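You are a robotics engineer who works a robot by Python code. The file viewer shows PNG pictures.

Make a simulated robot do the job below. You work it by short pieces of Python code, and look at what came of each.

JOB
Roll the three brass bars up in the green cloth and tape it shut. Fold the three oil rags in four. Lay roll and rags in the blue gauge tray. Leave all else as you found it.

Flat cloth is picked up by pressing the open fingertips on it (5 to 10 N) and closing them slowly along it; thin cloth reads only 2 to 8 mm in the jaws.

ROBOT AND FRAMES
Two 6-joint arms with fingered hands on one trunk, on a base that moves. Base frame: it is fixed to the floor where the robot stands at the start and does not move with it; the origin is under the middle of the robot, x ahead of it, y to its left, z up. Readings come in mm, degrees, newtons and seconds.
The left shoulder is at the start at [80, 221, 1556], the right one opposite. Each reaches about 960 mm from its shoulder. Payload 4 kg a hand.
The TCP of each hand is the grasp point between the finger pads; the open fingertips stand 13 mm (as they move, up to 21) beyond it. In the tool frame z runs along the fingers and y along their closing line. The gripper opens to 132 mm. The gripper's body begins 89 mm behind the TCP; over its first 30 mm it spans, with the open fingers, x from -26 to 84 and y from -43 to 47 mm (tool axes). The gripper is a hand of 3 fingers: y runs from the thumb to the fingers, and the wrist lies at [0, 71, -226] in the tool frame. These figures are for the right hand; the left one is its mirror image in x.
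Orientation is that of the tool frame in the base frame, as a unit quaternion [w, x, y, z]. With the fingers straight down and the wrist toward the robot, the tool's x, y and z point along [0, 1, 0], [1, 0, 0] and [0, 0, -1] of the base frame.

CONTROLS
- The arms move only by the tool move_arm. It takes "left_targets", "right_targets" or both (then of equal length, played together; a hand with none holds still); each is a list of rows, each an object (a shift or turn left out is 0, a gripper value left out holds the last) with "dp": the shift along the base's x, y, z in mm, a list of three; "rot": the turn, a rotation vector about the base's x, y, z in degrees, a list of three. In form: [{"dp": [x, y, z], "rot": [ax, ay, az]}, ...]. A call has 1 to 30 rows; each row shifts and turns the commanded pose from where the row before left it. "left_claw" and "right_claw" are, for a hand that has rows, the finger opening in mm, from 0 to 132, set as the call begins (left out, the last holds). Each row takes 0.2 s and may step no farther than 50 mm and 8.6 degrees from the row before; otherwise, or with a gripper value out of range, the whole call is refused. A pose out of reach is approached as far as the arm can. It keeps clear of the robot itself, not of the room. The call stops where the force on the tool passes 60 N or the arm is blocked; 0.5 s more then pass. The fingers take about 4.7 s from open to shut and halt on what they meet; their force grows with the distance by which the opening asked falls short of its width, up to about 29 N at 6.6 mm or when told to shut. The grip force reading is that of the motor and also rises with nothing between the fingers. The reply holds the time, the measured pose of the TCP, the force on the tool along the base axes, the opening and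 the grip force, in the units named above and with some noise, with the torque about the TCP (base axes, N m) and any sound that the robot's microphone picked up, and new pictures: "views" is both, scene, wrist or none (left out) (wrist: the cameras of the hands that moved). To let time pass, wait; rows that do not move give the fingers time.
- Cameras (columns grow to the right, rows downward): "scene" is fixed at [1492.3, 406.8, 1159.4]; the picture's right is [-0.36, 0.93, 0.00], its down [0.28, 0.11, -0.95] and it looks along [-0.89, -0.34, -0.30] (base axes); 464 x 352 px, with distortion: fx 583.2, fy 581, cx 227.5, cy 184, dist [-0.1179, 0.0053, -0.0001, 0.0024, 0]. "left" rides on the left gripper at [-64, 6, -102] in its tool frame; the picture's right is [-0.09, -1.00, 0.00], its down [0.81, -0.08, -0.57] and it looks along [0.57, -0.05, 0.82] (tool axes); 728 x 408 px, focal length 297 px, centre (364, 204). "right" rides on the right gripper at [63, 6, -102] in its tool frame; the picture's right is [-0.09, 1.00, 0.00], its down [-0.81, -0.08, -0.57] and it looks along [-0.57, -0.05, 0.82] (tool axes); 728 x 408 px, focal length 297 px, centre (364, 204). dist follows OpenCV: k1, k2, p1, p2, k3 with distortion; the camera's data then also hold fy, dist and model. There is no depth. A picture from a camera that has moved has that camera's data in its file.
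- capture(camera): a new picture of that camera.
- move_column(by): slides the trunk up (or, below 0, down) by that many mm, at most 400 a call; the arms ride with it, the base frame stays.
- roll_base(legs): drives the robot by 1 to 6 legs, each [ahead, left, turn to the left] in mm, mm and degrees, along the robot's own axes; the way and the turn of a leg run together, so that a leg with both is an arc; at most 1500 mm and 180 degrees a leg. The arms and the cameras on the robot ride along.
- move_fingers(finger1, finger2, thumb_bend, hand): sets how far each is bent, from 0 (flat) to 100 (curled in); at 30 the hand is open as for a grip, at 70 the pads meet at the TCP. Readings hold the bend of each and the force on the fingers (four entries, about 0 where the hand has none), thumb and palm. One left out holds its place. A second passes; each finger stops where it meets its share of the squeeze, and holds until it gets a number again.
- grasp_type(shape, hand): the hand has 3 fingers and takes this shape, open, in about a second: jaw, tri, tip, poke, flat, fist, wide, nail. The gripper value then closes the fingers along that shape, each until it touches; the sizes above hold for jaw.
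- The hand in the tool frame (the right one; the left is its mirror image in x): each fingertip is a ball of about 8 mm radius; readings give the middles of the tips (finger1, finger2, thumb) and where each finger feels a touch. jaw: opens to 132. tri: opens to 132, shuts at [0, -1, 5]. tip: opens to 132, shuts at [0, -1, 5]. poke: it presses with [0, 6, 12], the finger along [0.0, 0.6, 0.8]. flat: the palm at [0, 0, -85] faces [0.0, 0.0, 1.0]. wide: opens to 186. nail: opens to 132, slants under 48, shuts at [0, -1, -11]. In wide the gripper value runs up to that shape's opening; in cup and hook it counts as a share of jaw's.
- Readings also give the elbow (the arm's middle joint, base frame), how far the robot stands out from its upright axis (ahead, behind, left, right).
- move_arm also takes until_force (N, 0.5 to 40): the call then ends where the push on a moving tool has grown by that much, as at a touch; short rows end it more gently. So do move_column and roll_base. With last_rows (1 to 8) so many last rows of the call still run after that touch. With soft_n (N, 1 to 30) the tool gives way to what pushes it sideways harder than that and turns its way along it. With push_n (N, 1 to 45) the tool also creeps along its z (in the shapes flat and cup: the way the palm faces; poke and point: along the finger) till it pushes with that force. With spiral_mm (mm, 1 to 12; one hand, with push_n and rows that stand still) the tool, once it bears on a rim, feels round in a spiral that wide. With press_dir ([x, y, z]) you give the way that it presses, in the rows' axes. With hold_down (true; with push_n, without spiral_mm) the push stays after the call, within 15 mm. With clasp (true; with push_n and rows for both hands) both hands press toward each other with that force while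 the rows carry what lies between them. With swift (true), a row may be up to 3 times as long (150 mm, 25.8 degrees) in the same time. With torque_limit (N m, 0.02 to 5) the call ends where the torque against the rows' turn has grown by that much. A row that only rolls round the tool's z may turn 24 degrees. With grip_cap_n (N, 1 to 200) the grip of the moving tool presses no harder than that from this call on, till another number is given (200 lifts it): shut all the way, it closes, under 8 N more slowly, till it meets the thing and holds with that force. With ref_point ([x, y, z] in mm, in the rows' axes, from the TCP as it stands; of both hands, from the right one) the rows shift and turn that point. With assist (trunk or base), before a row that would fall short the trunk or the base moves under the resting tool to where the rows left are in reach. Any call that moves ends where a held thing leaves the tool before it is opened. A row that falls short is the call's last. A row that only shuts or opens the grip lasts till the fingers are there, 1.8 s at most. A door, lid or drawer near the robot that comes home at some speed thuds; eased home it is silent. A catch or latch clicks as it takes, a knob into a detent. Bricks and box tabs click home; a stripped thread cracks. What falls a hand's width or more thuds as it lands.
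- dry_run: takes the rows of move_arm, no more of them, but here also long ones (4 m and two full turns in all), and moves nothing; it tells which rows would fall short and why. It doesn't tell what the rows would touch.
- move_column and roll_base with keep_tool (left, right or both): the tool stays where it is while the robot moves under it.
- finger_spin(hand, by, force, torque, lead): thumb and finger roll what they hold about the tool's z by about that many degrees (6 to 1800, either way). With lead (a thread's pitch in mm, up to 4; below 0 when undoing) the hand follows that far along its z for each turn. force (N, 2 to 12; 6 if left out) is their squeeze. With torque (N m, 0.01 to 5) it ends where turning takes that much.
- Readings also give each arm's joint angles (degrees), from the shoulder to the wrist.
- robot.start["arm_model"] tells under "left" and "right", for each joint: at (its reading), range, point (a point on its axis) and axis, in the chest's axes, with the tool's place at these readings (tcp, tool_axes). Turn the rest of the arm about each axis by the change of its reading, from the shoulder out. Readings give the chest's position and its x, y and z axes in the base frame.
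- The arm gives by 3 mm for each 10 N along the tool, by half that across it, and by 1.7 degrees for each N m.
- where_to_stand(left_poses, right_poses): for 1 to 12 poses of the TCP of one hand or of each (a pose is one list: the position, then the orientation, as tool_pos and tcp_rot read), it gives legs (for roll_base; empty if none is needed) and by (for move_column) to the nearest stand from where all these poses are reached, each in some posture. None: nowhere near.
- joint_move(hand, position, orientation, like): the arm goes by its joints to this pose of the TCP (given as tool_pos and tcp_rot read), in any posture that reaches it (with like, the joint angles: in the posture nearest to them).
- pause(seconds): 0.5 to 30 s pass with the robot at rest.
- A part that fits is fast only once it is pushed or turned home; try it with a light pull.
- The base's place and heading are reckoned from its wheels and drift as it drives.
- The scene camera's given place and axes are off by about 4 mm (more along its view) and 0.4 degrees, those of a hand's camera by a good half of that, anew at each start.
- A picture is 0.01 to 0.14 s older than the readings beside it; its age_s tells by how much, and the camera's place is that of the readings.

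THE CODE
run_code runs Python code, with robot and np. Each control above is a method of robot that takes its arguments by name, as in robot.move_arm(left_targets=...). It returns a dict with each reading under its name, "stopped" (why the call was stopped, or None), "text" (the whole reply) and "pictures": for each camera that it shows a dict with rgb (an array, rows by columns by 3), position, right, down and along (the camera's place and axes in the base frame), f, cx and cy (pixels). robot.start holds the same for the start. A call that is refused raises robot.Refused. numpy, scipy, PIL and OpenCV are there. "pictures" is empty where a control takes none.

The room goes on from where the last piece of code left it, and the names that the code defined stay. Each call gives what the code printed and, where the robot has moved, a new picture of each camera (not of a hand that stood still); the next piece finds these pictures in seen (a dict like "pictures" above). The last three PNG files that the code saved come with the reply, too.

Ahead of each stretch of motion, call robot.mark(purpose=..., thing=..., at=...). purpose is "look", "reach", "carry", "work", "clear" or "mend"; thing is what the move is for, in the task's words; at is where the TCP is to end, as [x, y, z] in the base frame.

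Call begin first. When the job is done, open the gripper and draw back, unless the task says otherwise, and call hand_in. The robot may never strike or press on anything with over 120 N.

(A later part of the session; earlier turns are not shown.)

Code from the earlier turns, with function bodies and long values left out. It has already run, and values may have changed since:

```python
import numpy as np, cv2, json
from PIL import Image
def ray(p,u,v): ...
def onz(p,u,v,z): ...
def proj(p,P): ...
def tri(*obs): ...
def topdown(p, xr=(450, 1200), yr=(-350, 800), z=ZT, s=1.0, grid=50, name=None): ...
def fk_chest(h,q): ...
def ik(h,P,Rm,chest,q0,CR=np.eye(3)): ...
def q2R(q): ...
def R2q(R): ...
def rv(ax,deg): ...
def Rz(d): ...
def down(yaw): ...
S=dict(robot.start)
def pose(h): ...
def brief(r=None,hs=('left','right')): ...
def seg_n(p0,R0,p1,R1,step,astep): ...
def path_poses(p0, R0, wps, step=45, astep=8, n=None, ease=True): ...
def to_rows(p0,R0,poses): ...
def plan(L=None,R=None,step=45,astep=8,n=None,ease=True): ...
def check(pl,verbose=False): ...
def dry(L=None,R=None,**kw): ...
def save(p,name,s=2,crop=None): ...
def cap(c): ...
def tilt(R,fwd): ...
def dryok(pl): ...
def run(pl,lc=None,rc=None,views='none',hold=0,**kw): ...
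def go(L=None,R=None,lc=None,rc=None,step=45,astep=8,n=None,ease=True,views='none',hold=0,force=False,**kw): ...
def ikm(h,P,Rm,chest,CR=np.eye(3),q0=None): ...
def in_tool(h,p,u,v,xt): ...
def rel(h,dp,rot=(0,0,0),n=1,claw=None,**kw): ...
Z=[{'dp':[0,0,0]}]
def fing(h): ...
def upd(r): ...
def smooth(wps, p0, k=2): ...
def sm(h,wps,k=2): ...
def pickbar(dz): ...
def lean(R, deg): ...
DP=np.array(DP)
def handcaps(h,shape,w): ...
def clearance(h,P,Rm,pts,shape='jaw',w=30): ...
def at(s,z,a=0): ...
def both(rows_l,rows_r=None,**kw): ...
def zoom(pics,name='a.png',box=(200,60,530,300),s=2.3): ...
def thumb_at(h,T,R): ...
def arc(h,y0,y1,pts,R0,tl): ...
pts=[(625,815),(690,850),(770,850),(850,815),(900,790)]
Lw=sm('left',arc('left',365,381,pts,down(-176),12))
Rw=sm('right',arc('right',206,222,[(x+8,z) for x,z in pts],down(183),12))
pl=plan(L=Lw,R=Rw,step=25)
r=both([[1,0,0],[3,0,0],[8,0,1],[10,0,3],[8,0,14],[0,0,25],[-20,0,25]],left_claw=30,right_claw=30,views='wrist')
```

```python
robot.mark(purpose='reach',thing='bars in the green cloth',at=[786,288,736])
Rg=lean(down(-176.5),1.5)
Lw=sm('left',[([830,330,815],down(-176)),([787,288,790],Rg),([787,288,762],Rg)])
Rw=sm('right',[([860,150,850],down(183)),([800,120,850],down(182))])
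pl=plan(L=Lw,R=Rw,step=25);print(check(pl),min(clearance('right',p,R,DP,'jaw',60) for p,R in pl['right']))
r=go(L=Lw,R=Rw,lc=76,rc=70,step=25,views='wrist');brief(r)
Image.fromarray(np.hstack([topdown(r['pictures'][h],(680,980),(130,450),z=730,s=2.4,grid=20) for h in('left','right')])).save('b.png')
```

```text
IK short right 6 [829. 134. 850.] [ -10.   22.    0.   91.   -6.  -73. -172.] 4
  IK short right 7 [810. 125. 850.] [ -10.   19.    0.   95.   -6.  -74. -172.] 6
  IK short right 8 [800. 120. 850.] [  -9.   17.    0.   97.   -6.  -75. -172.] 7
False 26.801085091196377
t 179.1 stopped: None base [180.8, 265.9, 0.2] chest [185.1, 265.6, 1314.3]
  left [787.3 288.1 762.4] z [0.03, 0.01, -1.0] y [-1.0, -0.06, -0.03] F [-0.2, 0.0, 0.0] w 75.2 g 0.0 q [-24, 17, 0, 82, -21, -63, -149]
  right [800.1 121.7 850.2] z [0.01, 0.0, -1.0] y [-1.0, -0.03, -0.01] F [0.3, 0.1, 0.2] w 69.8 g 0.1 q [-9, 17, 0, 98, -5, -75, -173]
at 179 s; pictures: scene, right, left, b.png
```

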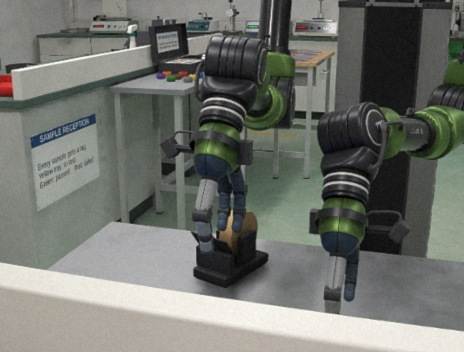

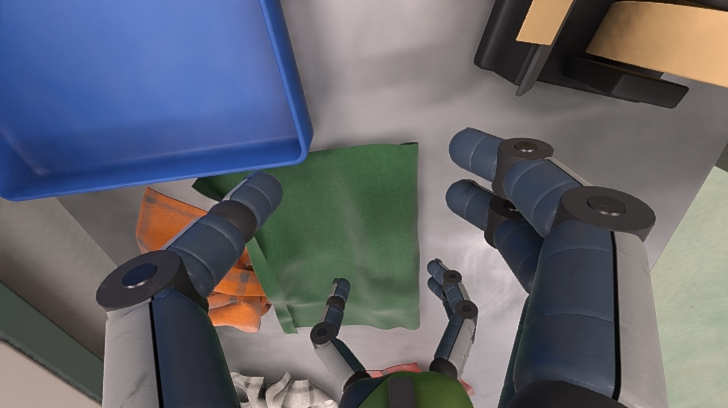

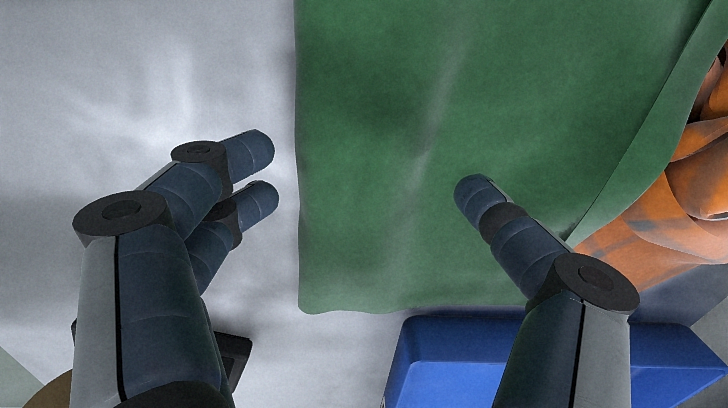

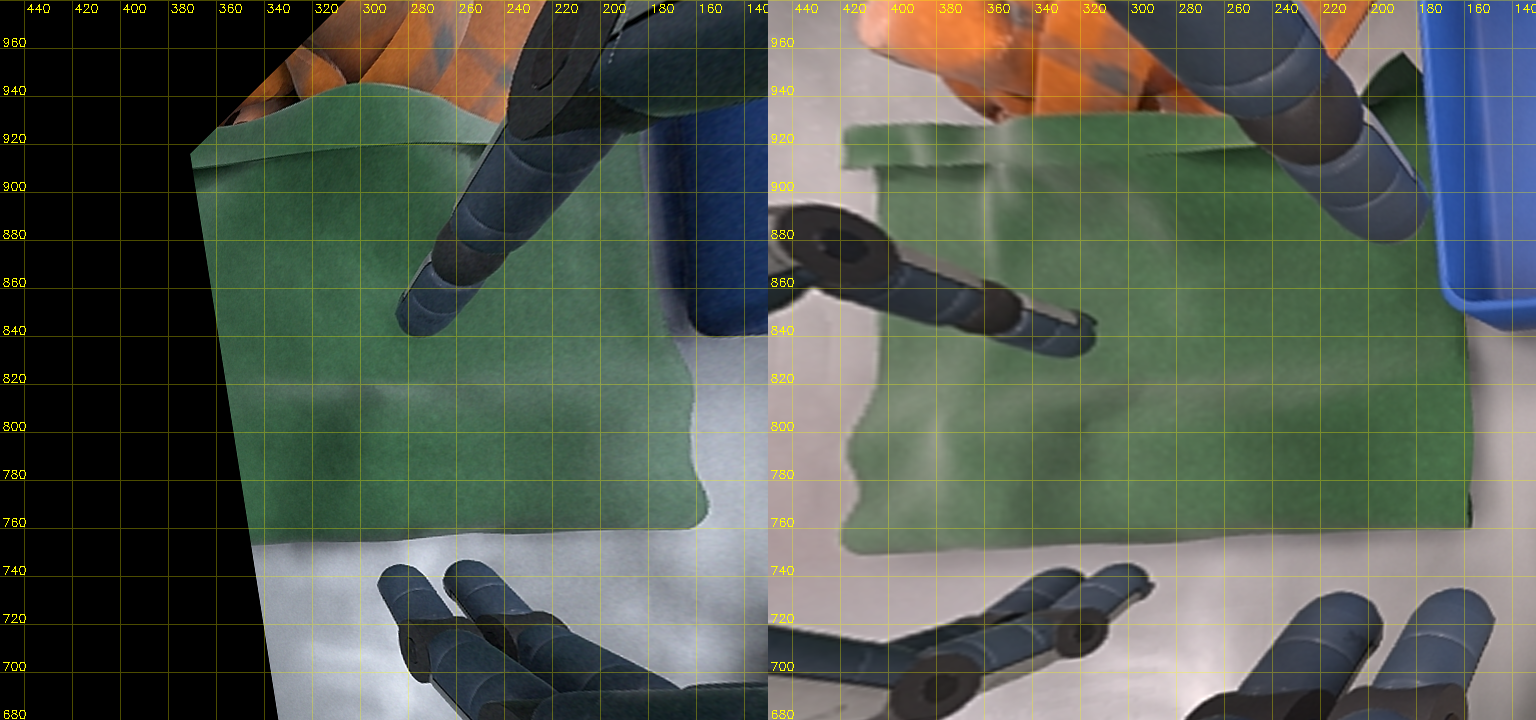

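```python
r=go(L=[([785.5,288,738.5],None)],step=13)
r=upd(robot.move_arm(left_targets=Z*4,push_n=8));brief(r,['left']);fing('left')
r=upd(robot.move_arm(left_targets=Z*10,left_claw=0,grip_cap_n=20,push_n=8,views='wrist'));brief(r,['left']);fing('left')
save(cap('right'),'a.png',4,(230,120,520,408))
```

```text
t 181.3 stopped: None base [180.8, 265.9, 0.2] chest [183.9, 266.0, 1314.4]
  left [786.5 287.9 734.5] z [0.02, 0.01, -1.0] y [-1.0, -0.06, -0.02] F [-0.3, 3.1, 9.6] w 75.8 g 0.0 q [-24, 18, 0, 77, -21, -59, -147]
   tips [[-11.5, 45.9, 4.7], [12.9, 45.8, 5.2], [-0.2, -47.5, 3.4]] ff [3.4, 6.2, 0.0, 0.1, 0.0, 0.0] touch [[-9.8, 47.6, 13.9], [12.7, 47.5, 14.4], None] T [-0.11, 0.39, -0.12]
t 185.5 stopped: None base [180.8, 265.9, 0.2] chest [184.1, 265.6, 1314.4]
  left [787.4 287.1 735.2] z [0.03, 0.01, -1.0] y [-1.0, -0.06, -0.03] F [0.8, 0.7, 8.1] w 48.4 g 19.9 q [-25, 17, 0, 78, -22, -59, -147]
   tips [[-12.5, 37.9, 5.1], [12.0, 39.5, 5.4], [-0.2, -23.9, 3.1]] ff [0.7, 0.3, 0.1, 0.0, 0.3, 0.1] touch [[-11.1, 31.0, 7.6], [11.6, 32.4, 7.1], [0.2, -16.5, 5.5]] T [-0.02, 0.0, 0.0]
at 186 s; pictures: scene, left, a.png
```

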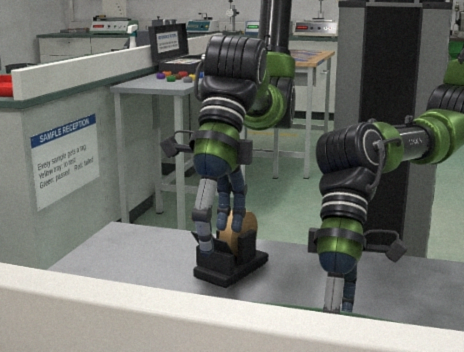

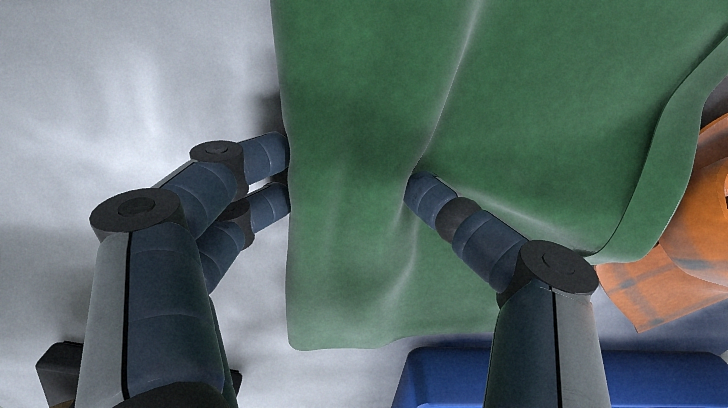

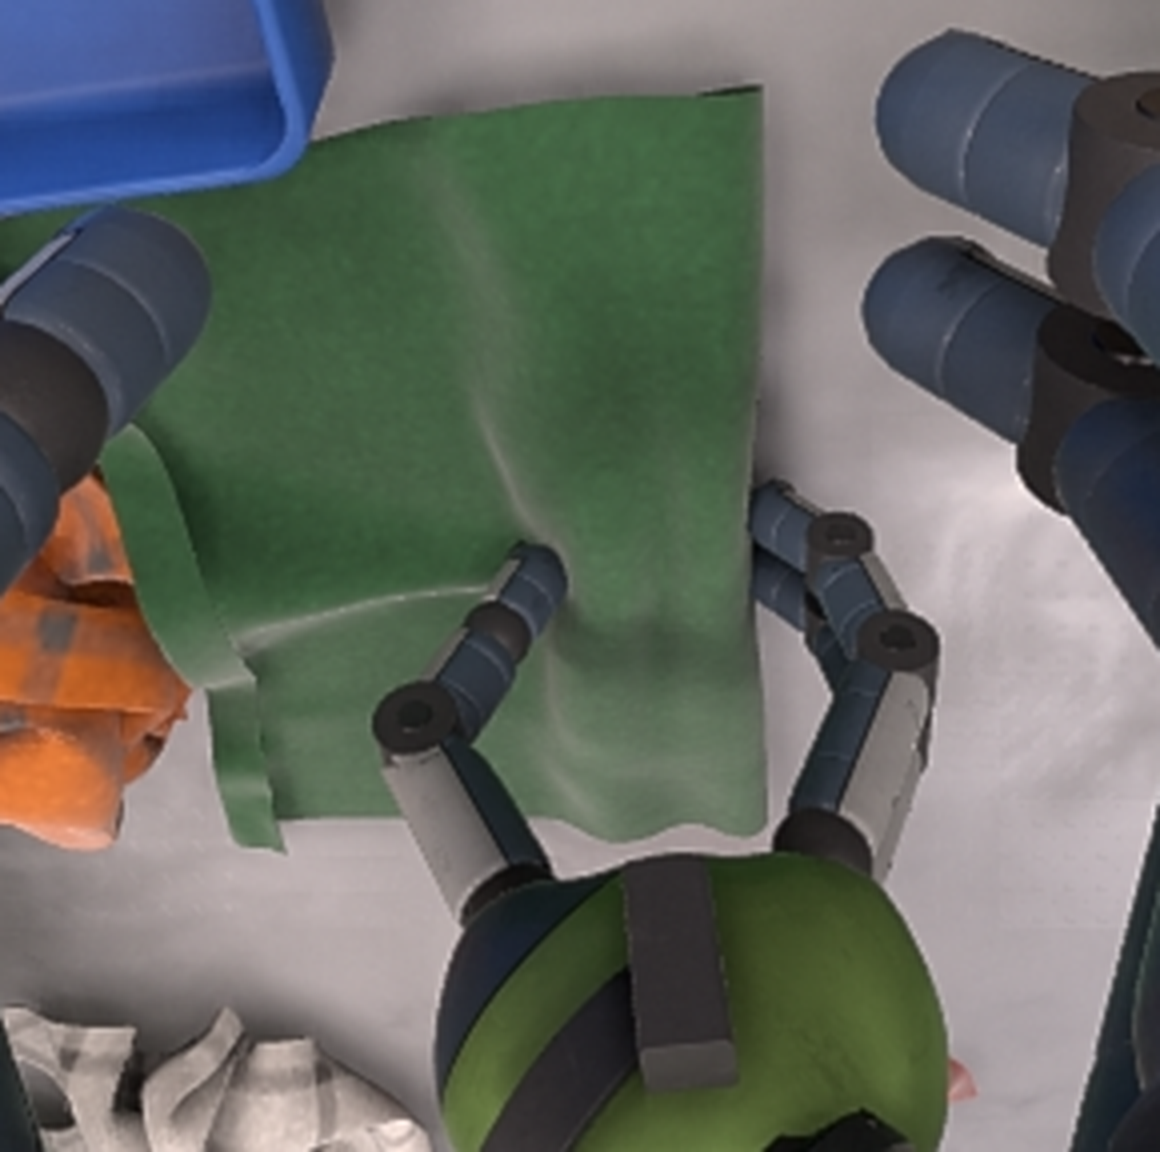

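```python
robot.mark(purpose='work',thing='bars in the green cloth',at=[620,288,740])
r=upd(robot.move_arm(left_targets=[{'dp':[0,0,2]},{'dp':[0,0,3]},{'dp':[0,0,4]},{'dp':[0,0,4]}]+Z*2,views='wrist'));brief(r,['left']);fing('left');print(S.get('left_mean force'))
save(cap('right'),'a.png',4,(230,120,520,408))
```

```text
t 187.3 stopped: None base [180.8, 265.9, 0.2] chest [184.7, 265.6, 1314.4]
  left [786.  287.2 744.7] z [0.03, 0.01, -1.0] y [-1.0, -0.06, -0.03] F [0.9, 0.6, 2.6] w 39.1 g 4.8 q [-25, 17, 0, 80, -22, -60, -147]
   tips [[-12.2, 34.0, 5.4], [12.5, 35.2, 4.6], [0.3, -20.9, 4.0]] ff [0.2, 0.1, 0.0, 0.1, 0.5, 0.0] touch [None, None, [0.1, -14.9, 9.7]] T [-0.09, -0.06, 0.0]
[0.67, 0.45, 1.65]
at 187 s; pictures: scene, left, a.png
```

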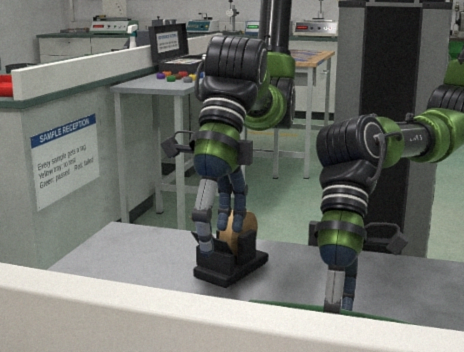

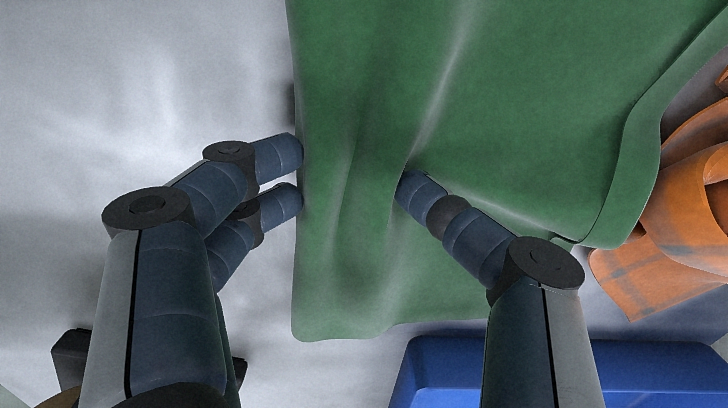

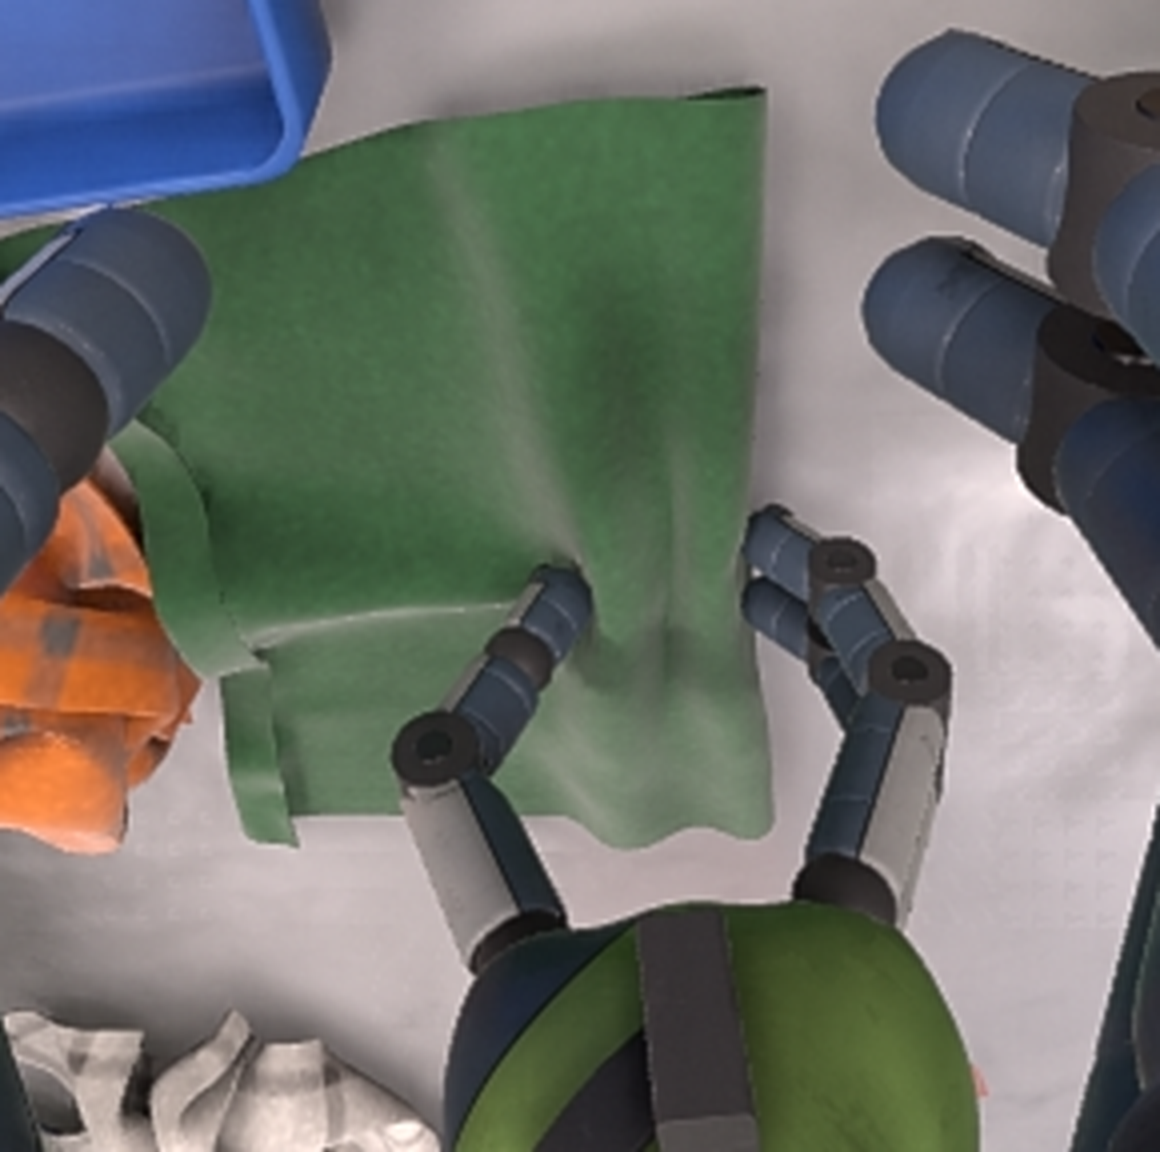

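```python
robot.mark(purpose='mend',thing='ends of the green cloth',at=[790,187,736])
Lw=sm('left',[([785,288,752],Rg),([788,300,785],Rg),([788,393,790],Rg),([788,393,765],Rg)])
Rr=lean(down(182),1.5)
Rw=sm('right',[([795,150,820],Rr),([795,186,790],Rr),([795,186,765],Rr)])
r=go(L=Lw,R=Rw,lc=76,rc=76,step=16,views='wrist',grip_cap_n=200);brief(r)
Image.fromarray(np.hstack([topdown(r['pictures'][h],(680,980),(130,450),z=727,s=2.4,grid=20) for h in('left','right')])).save('b.png')
zoom([r['pictures']['left'],r['pictures']['right']],box=(150,0,580,408),s=1.8)
```

```text
t 190.0 stopped: None base [180.8, 265.9, 0.2] chest [184.8, 266.1, 1314.4]
  left [787.6 393.9 763.8] z [0.02, 0.01, -1.0] y [-1.0, -0.06, -0.02] F [-0.3, 0.3, 0.3] w 75.4 g 0.0 q [-12, 12, 0, 90, -12, -62, -162]
  right [795.6 186.  765.5] z [0.02, 0.0, -1.0] y [-1.0, -0.03, -0.02] F [0.3, 0.3, 0.6] w 75.4 g 0.0 q [-17, 15, 0, 86, -11, -61, -163]
at 190 s; pictures: scene, right, left, b.png, a.png
```

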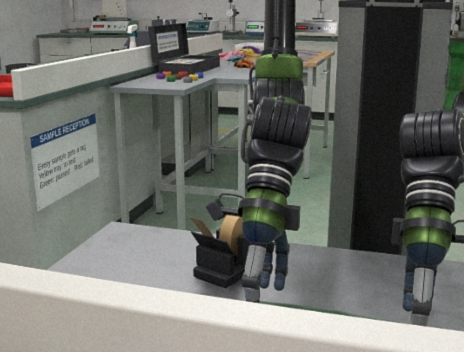

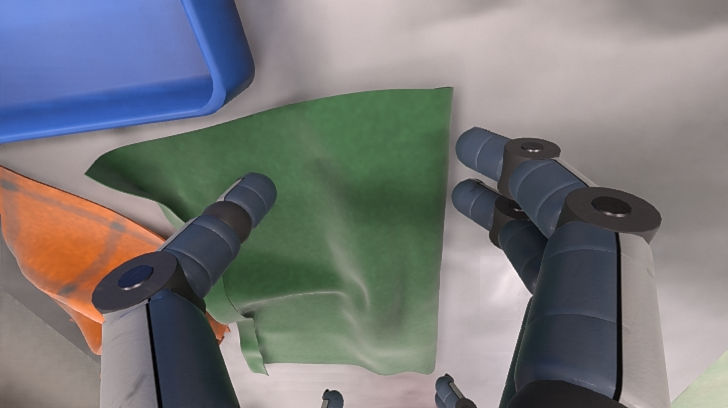

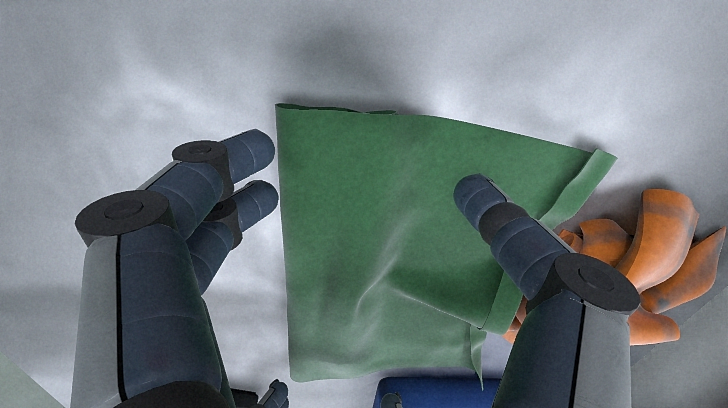

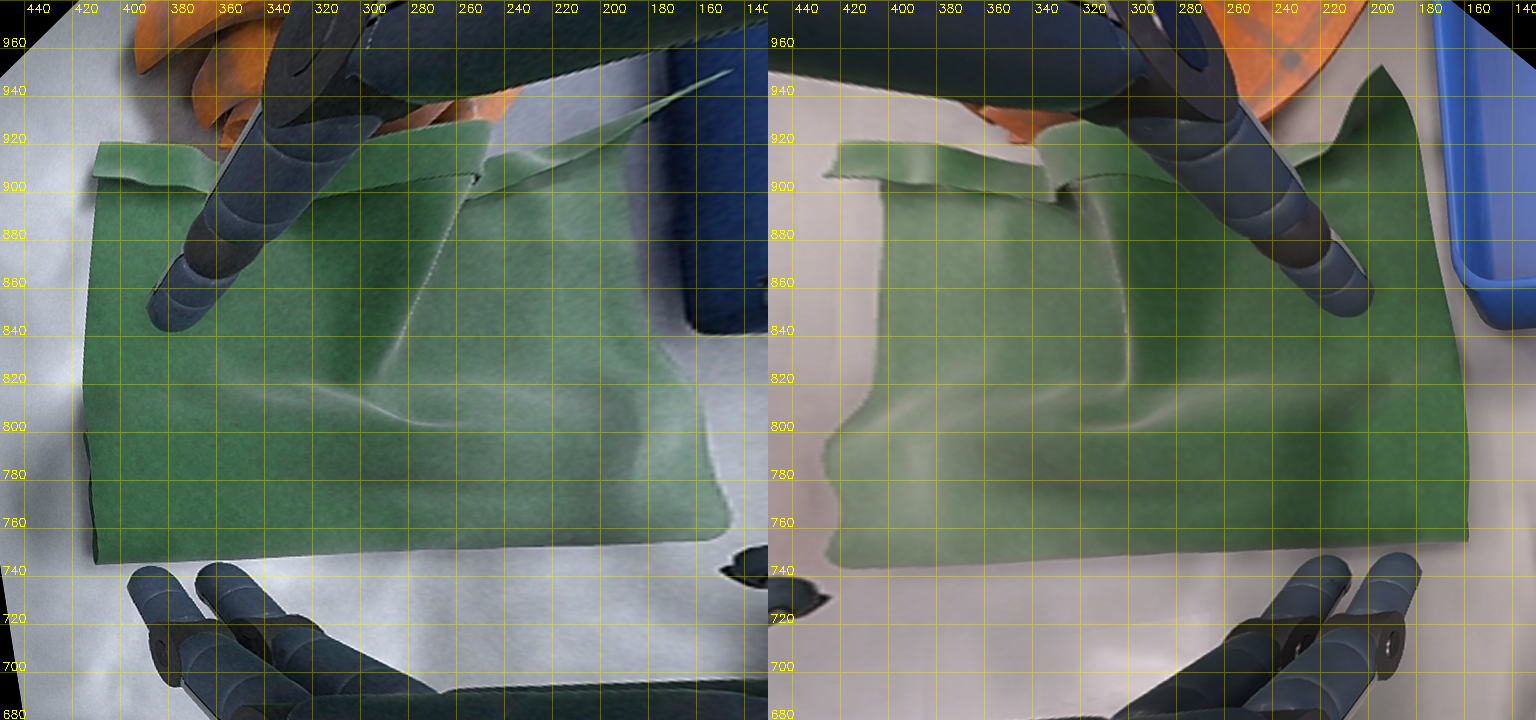

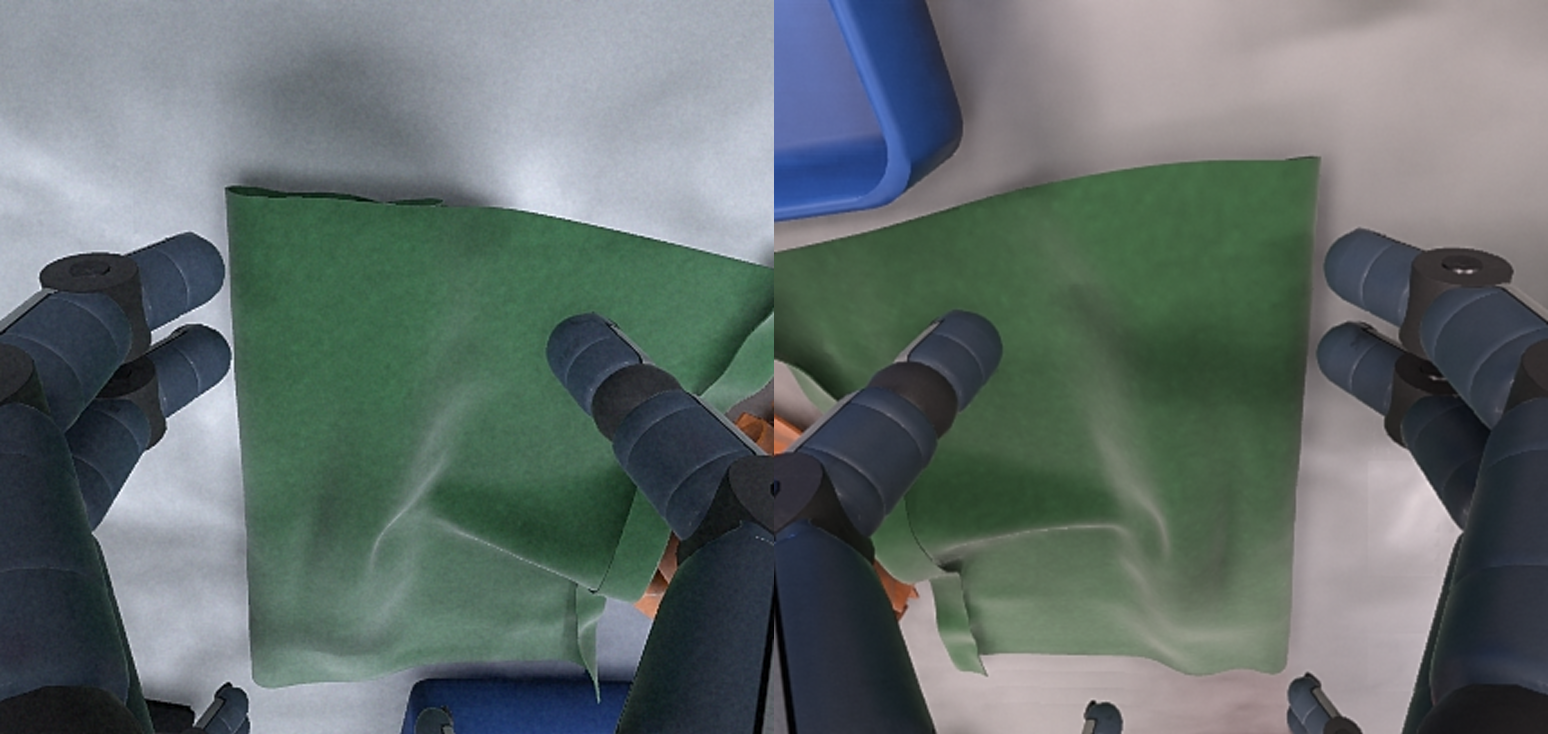

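```python
robot.mark(purpose='reach',thing='ends of the green cloth',at=[790,186,736])
r=go(L=[([778,391,752],None),([777,391,738.5],None)],R=[([790,186,752],None),([790,186,738.5],None)],lc=66,step=12)
r=both(Z*3,push_n=7);brief(r)
robot.mark(purpose='work',thing='ends of the green cloth',at=[784,188,736])
r=both([[-0.4,-0.2,0]]*10+Z*5,[[-0.6,0.2,0]]*10+Z*5,left_claw=0,right_claw=0,push_n=7,views='wrist');brief(r);fing('left');fing('right')
zoom([r['pictures']['left'],r['pictures']['right']],box=(150,0,580,408),s=1.8)
```

```text
>> ['left_mean force: [-0.17, 0.82, 3.51]', 'right_mean force: [0.09, -0.1, 2.89]']
t 192.3 stopped: None base [180.8, 265.9, 0.2] chest [182.8, 266.2, 1314.7]
  left [777.  390.5 734.9] z [0.02, 0.01, -1.0] y [-1.0, -0.06, -0.02] F [-0.2, 1.8, 8.7] w 65.5 g 0.1 q [-13, 11, 0, 87, -13, -58, -161]
  right [790.3 186.1 735.4] z [0.02, 0.0, -1.0] y [-1.0, -0.03, -0.02] F [-0.1, -0.2, 6.5] w 75.4 g 0.2 q [-17, 14, 0, 82, -12, -56, -162]
  >> ['left_mean force: [1.96, 0.11, 7.07]', 'right_mean force: [2.68, -0.14, 7.24]']
t 200.3 stopped: None base [180.8, 265.9, 0.2] chest [183.6, 266.1, 1314.4]
  left [774.6 388.4 735. ] z [0.03, 0.01, -1.0] y [-1.0, -0.06, -0.03] F [1.7, 0.3, 6.6] w 0.0 g 29.0 q [-13, 10, 0, 88, -13, -58, -160]
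  right [785.5 188.2 735. ] z [0.03, 0.0, -1.0] y [-1.0, -0.03, -0.03] F [2.4, -0.1, 7.2] w 3.2 g 28.3 q [-18, 13, 0, 83, -12, -57, -161]
   tips [[-12.1, 7.9, 6.4], [12.5, 7.8, 5.6], [0.4, -5.8, 3.9]] ff [3.5, 0.0, 0.0, 0.1, 0.0, 0.0] touch [[-11.1, 6.8, 15.1], None, None] T [-0.03, -0.06, -0.05]
   tips [[11.8, 15.6, 0.3], [-11.7, 13.3, 5.8], [0.0, 3.7, 2.7]] ff [0.0, 6.5, 0.1, 0.0, 0.0, 0.0] touch [None, [-10.5, 12.4, 14.2], None] T [0.14, 0.07, -0.02]
at 200 s; pictures: scene, right, left, a.png
```

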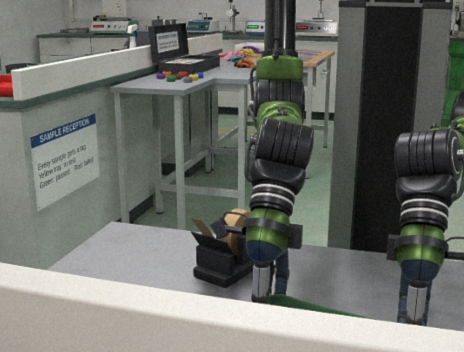

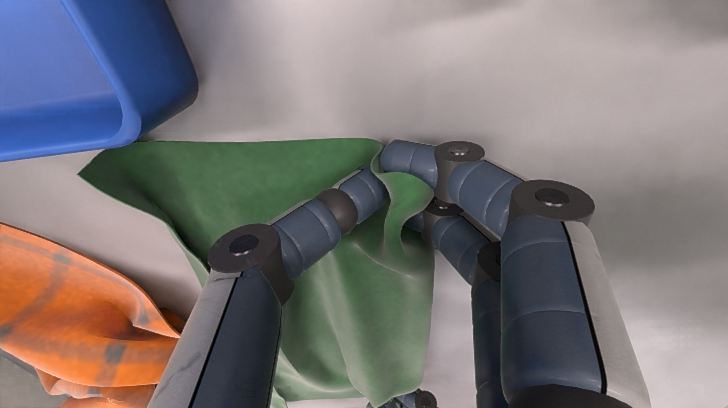

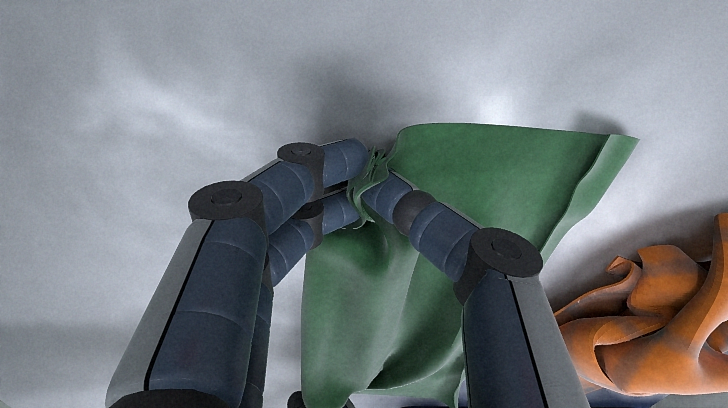

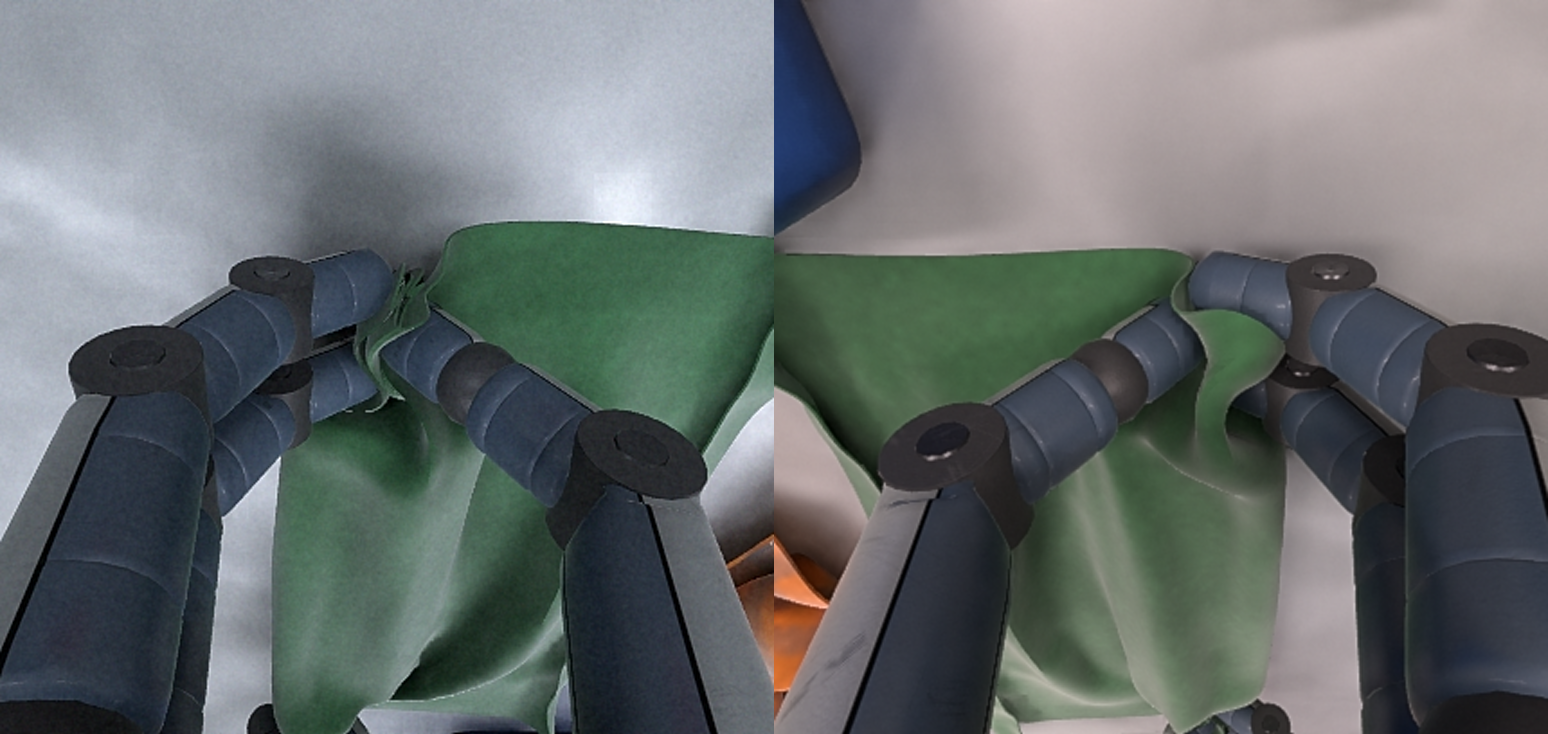

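```python
robot.mark(purpose='work',thing='bars in the green cloth',at=[784,198,770])
r=both([[0,-1,5],[0,-2,6],[0,-2,6],[0,-2,6]]+Z*2,[[-1,1,5],[-1,2,6],[-1,2,6],[-1,2,6]]+Z*2);brief(r)
r=both([[0,-1,4],[0,-1,4],[0,-1,4]]+Z*2,[[0,1,4],[0,1,4],[0,1,4]]+Z*2,views='wrist');brief(r);fing('left');fing('right')
zoom([r['pictures']['left'],r['pictures']['right']],box=(150,0,580,408),s=1.8)
save(cap('scene'),'b.png',6,(250,240,464,335))
```

```text
>> ['left_mean force: [-0.15, 0.22, -1.88]', 'right_mean force: [0.33, 0.3, -1.51]']
t 201.7 stopped: None base [180.8, 265.9, 0.2] chest [185.1, 266.1, 1314.3]
  left [773.4 381.6 754.1] z [0.02, 0.0, -1.0] y [-1.0, -0.06, -0.02] F [0.0, 0.3, -2.0] w 0.0 g 29.0 q [-14, 10, 0, 91, -14, -62, -160]
  right [779.9 195.  753.6] z [0.02, 0.0, -1.0] y [-1.0, -0.03, -0.02] F [0.1, 0.3, -1.8] w 2.0 g 28.8 q [-19, 13, 0, 87, -13, -60, -161]
  >> ['left_mean force: [0.12, -0.08, -3.58]', 'right_mean force: [-0.58, 0.13, -3.18]']
t 202.8 stopped: None base [180.9, 265.9, 0.2] chest [185.6, 266.1, 1314.3]
  left [773.5 378.4 765.4] z [0.02, 0.0, -1.0] y [-1.0, -0.06, -0.02] F [0.0, 0.2, -3.7] w 0.0 g 28.9 q [-15, 10, 0, 92, -14, -63, -160]
  right [780.5 198.3 764.6] z [0.02, 0.0, -1.0] y [-1.0, -0.03, -0.02] F [-0.2, -0.1, -3.3] w 1.3 g 29.1 q [-19, 13, 0, 88, -13, -62, -161]
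   tips [[-12.1, 7.9, 6.4], [11.7, 6.8, 5.1], [0.4, -5.8, 3.9]] ff [0.0, 0.0, 0.0, 0.1, 0.1, 0.0] touch None T [-0.04, 0.01, -0.02]
   tips [[11.9, 16.6, 1.0], [-11.4, 13.7, 8.4], [0.4, 5.9, -0.7]] ff [0.0, 0.0, 0.0, 0.0, 0.1, 0.1] touch None T [0.04, -0.06, -0.01]
at 203 s; pictures: scene, right, left, a.png, b.png
```

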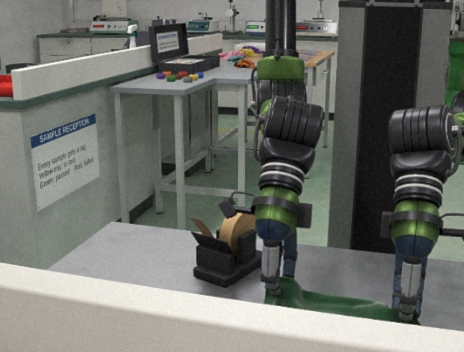

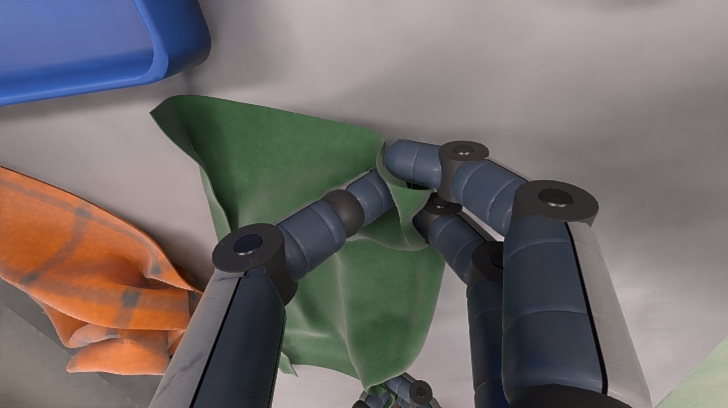

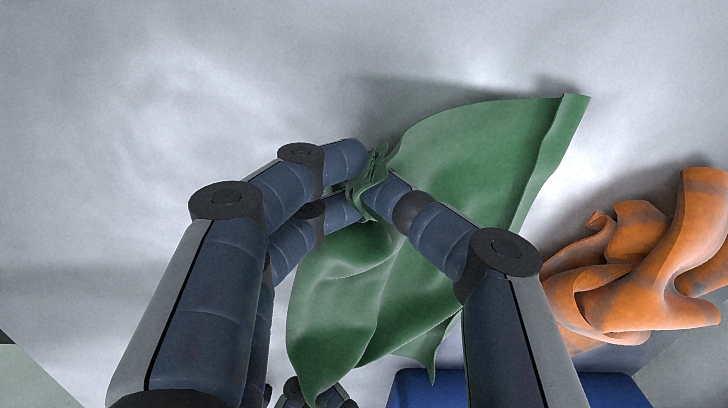

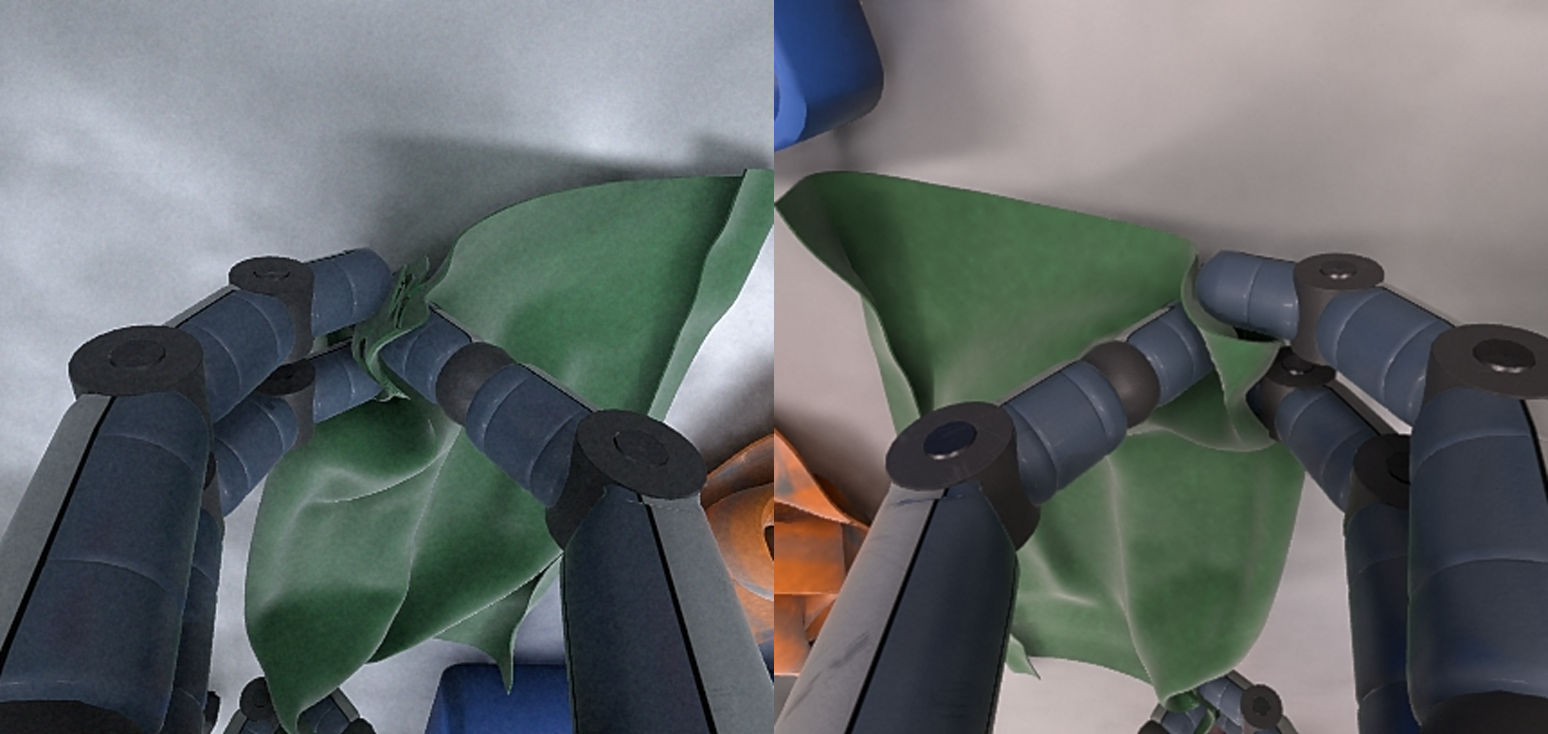

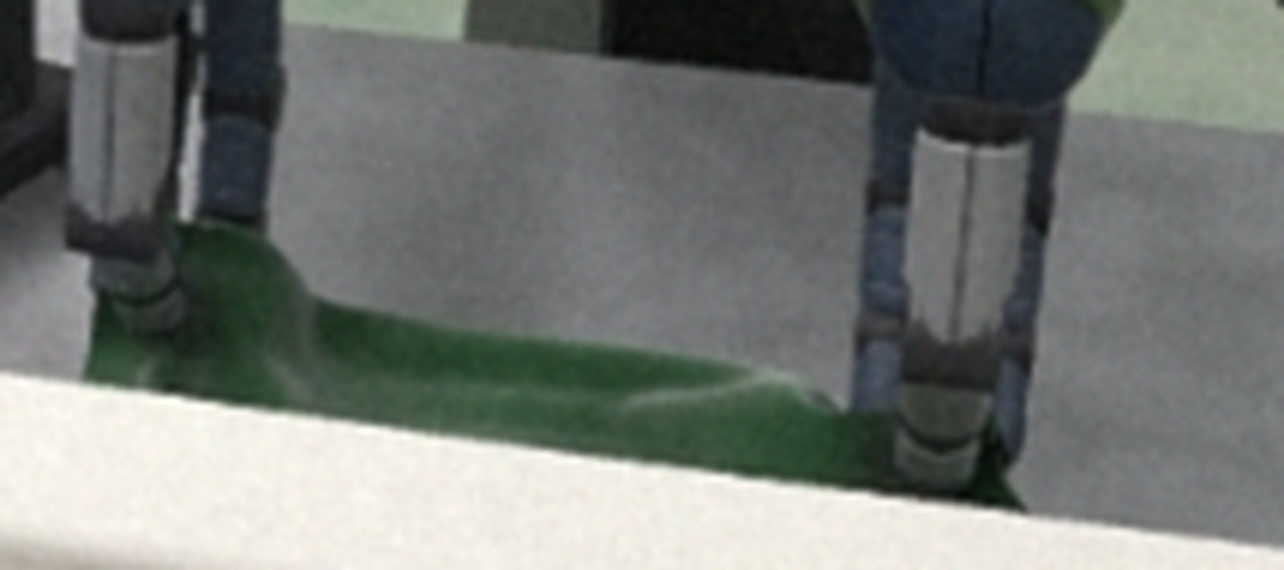

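```python
pL,RL=pose('left');pR,RR=pose('right')
offs=[(-60,8,12),(-150,18,50),(-205,20,100)]
Lw=sm('left',[(pL+o,RL) for o in offs]);Rw=sm('right',[(pR+o,RR) for o in offs])
pl=plan(L=Lw,R=Rw,step=18);print(min(clearance('right',p,R,DP,'jaw',0) for p,R in pl['right']))
r=go(L=Lw,R=Rw,step=18,views='both',hold=1);brief(r)
save(r['pictures']['scene'],'b.png',6,(250,150,464,300))
zoom([r['pictures']['left'],r['pictures']['right']],box=(150,0,580,408),s=1.8)
```

```text
50.46449668667435
t 206.5 stopped: None base [180.8, 265.9, 0.2] chest [183.0, 266.2, 1314.3]
  left [568.5 398.9 866. ] z [0.02, 0.0, -1.0] y [-1.0, -0.06, -0.02] F [0.2, 0.2, -2.8] w 0.0 g 28.6 q [-22, -15, 0, 137, -17, -84, -158]
  right [575.3 218.  865.3] z [0.03, 0.0, -1.0] y [-1.0, -0.03, -0.03] F [0.2, 0.4, -2.3] w 1.3 g 29.1 q [-36, -8, 0, 131, -22, -86, -152]
at 207 s; pictures: scene, right, left, b.png, a.png
```

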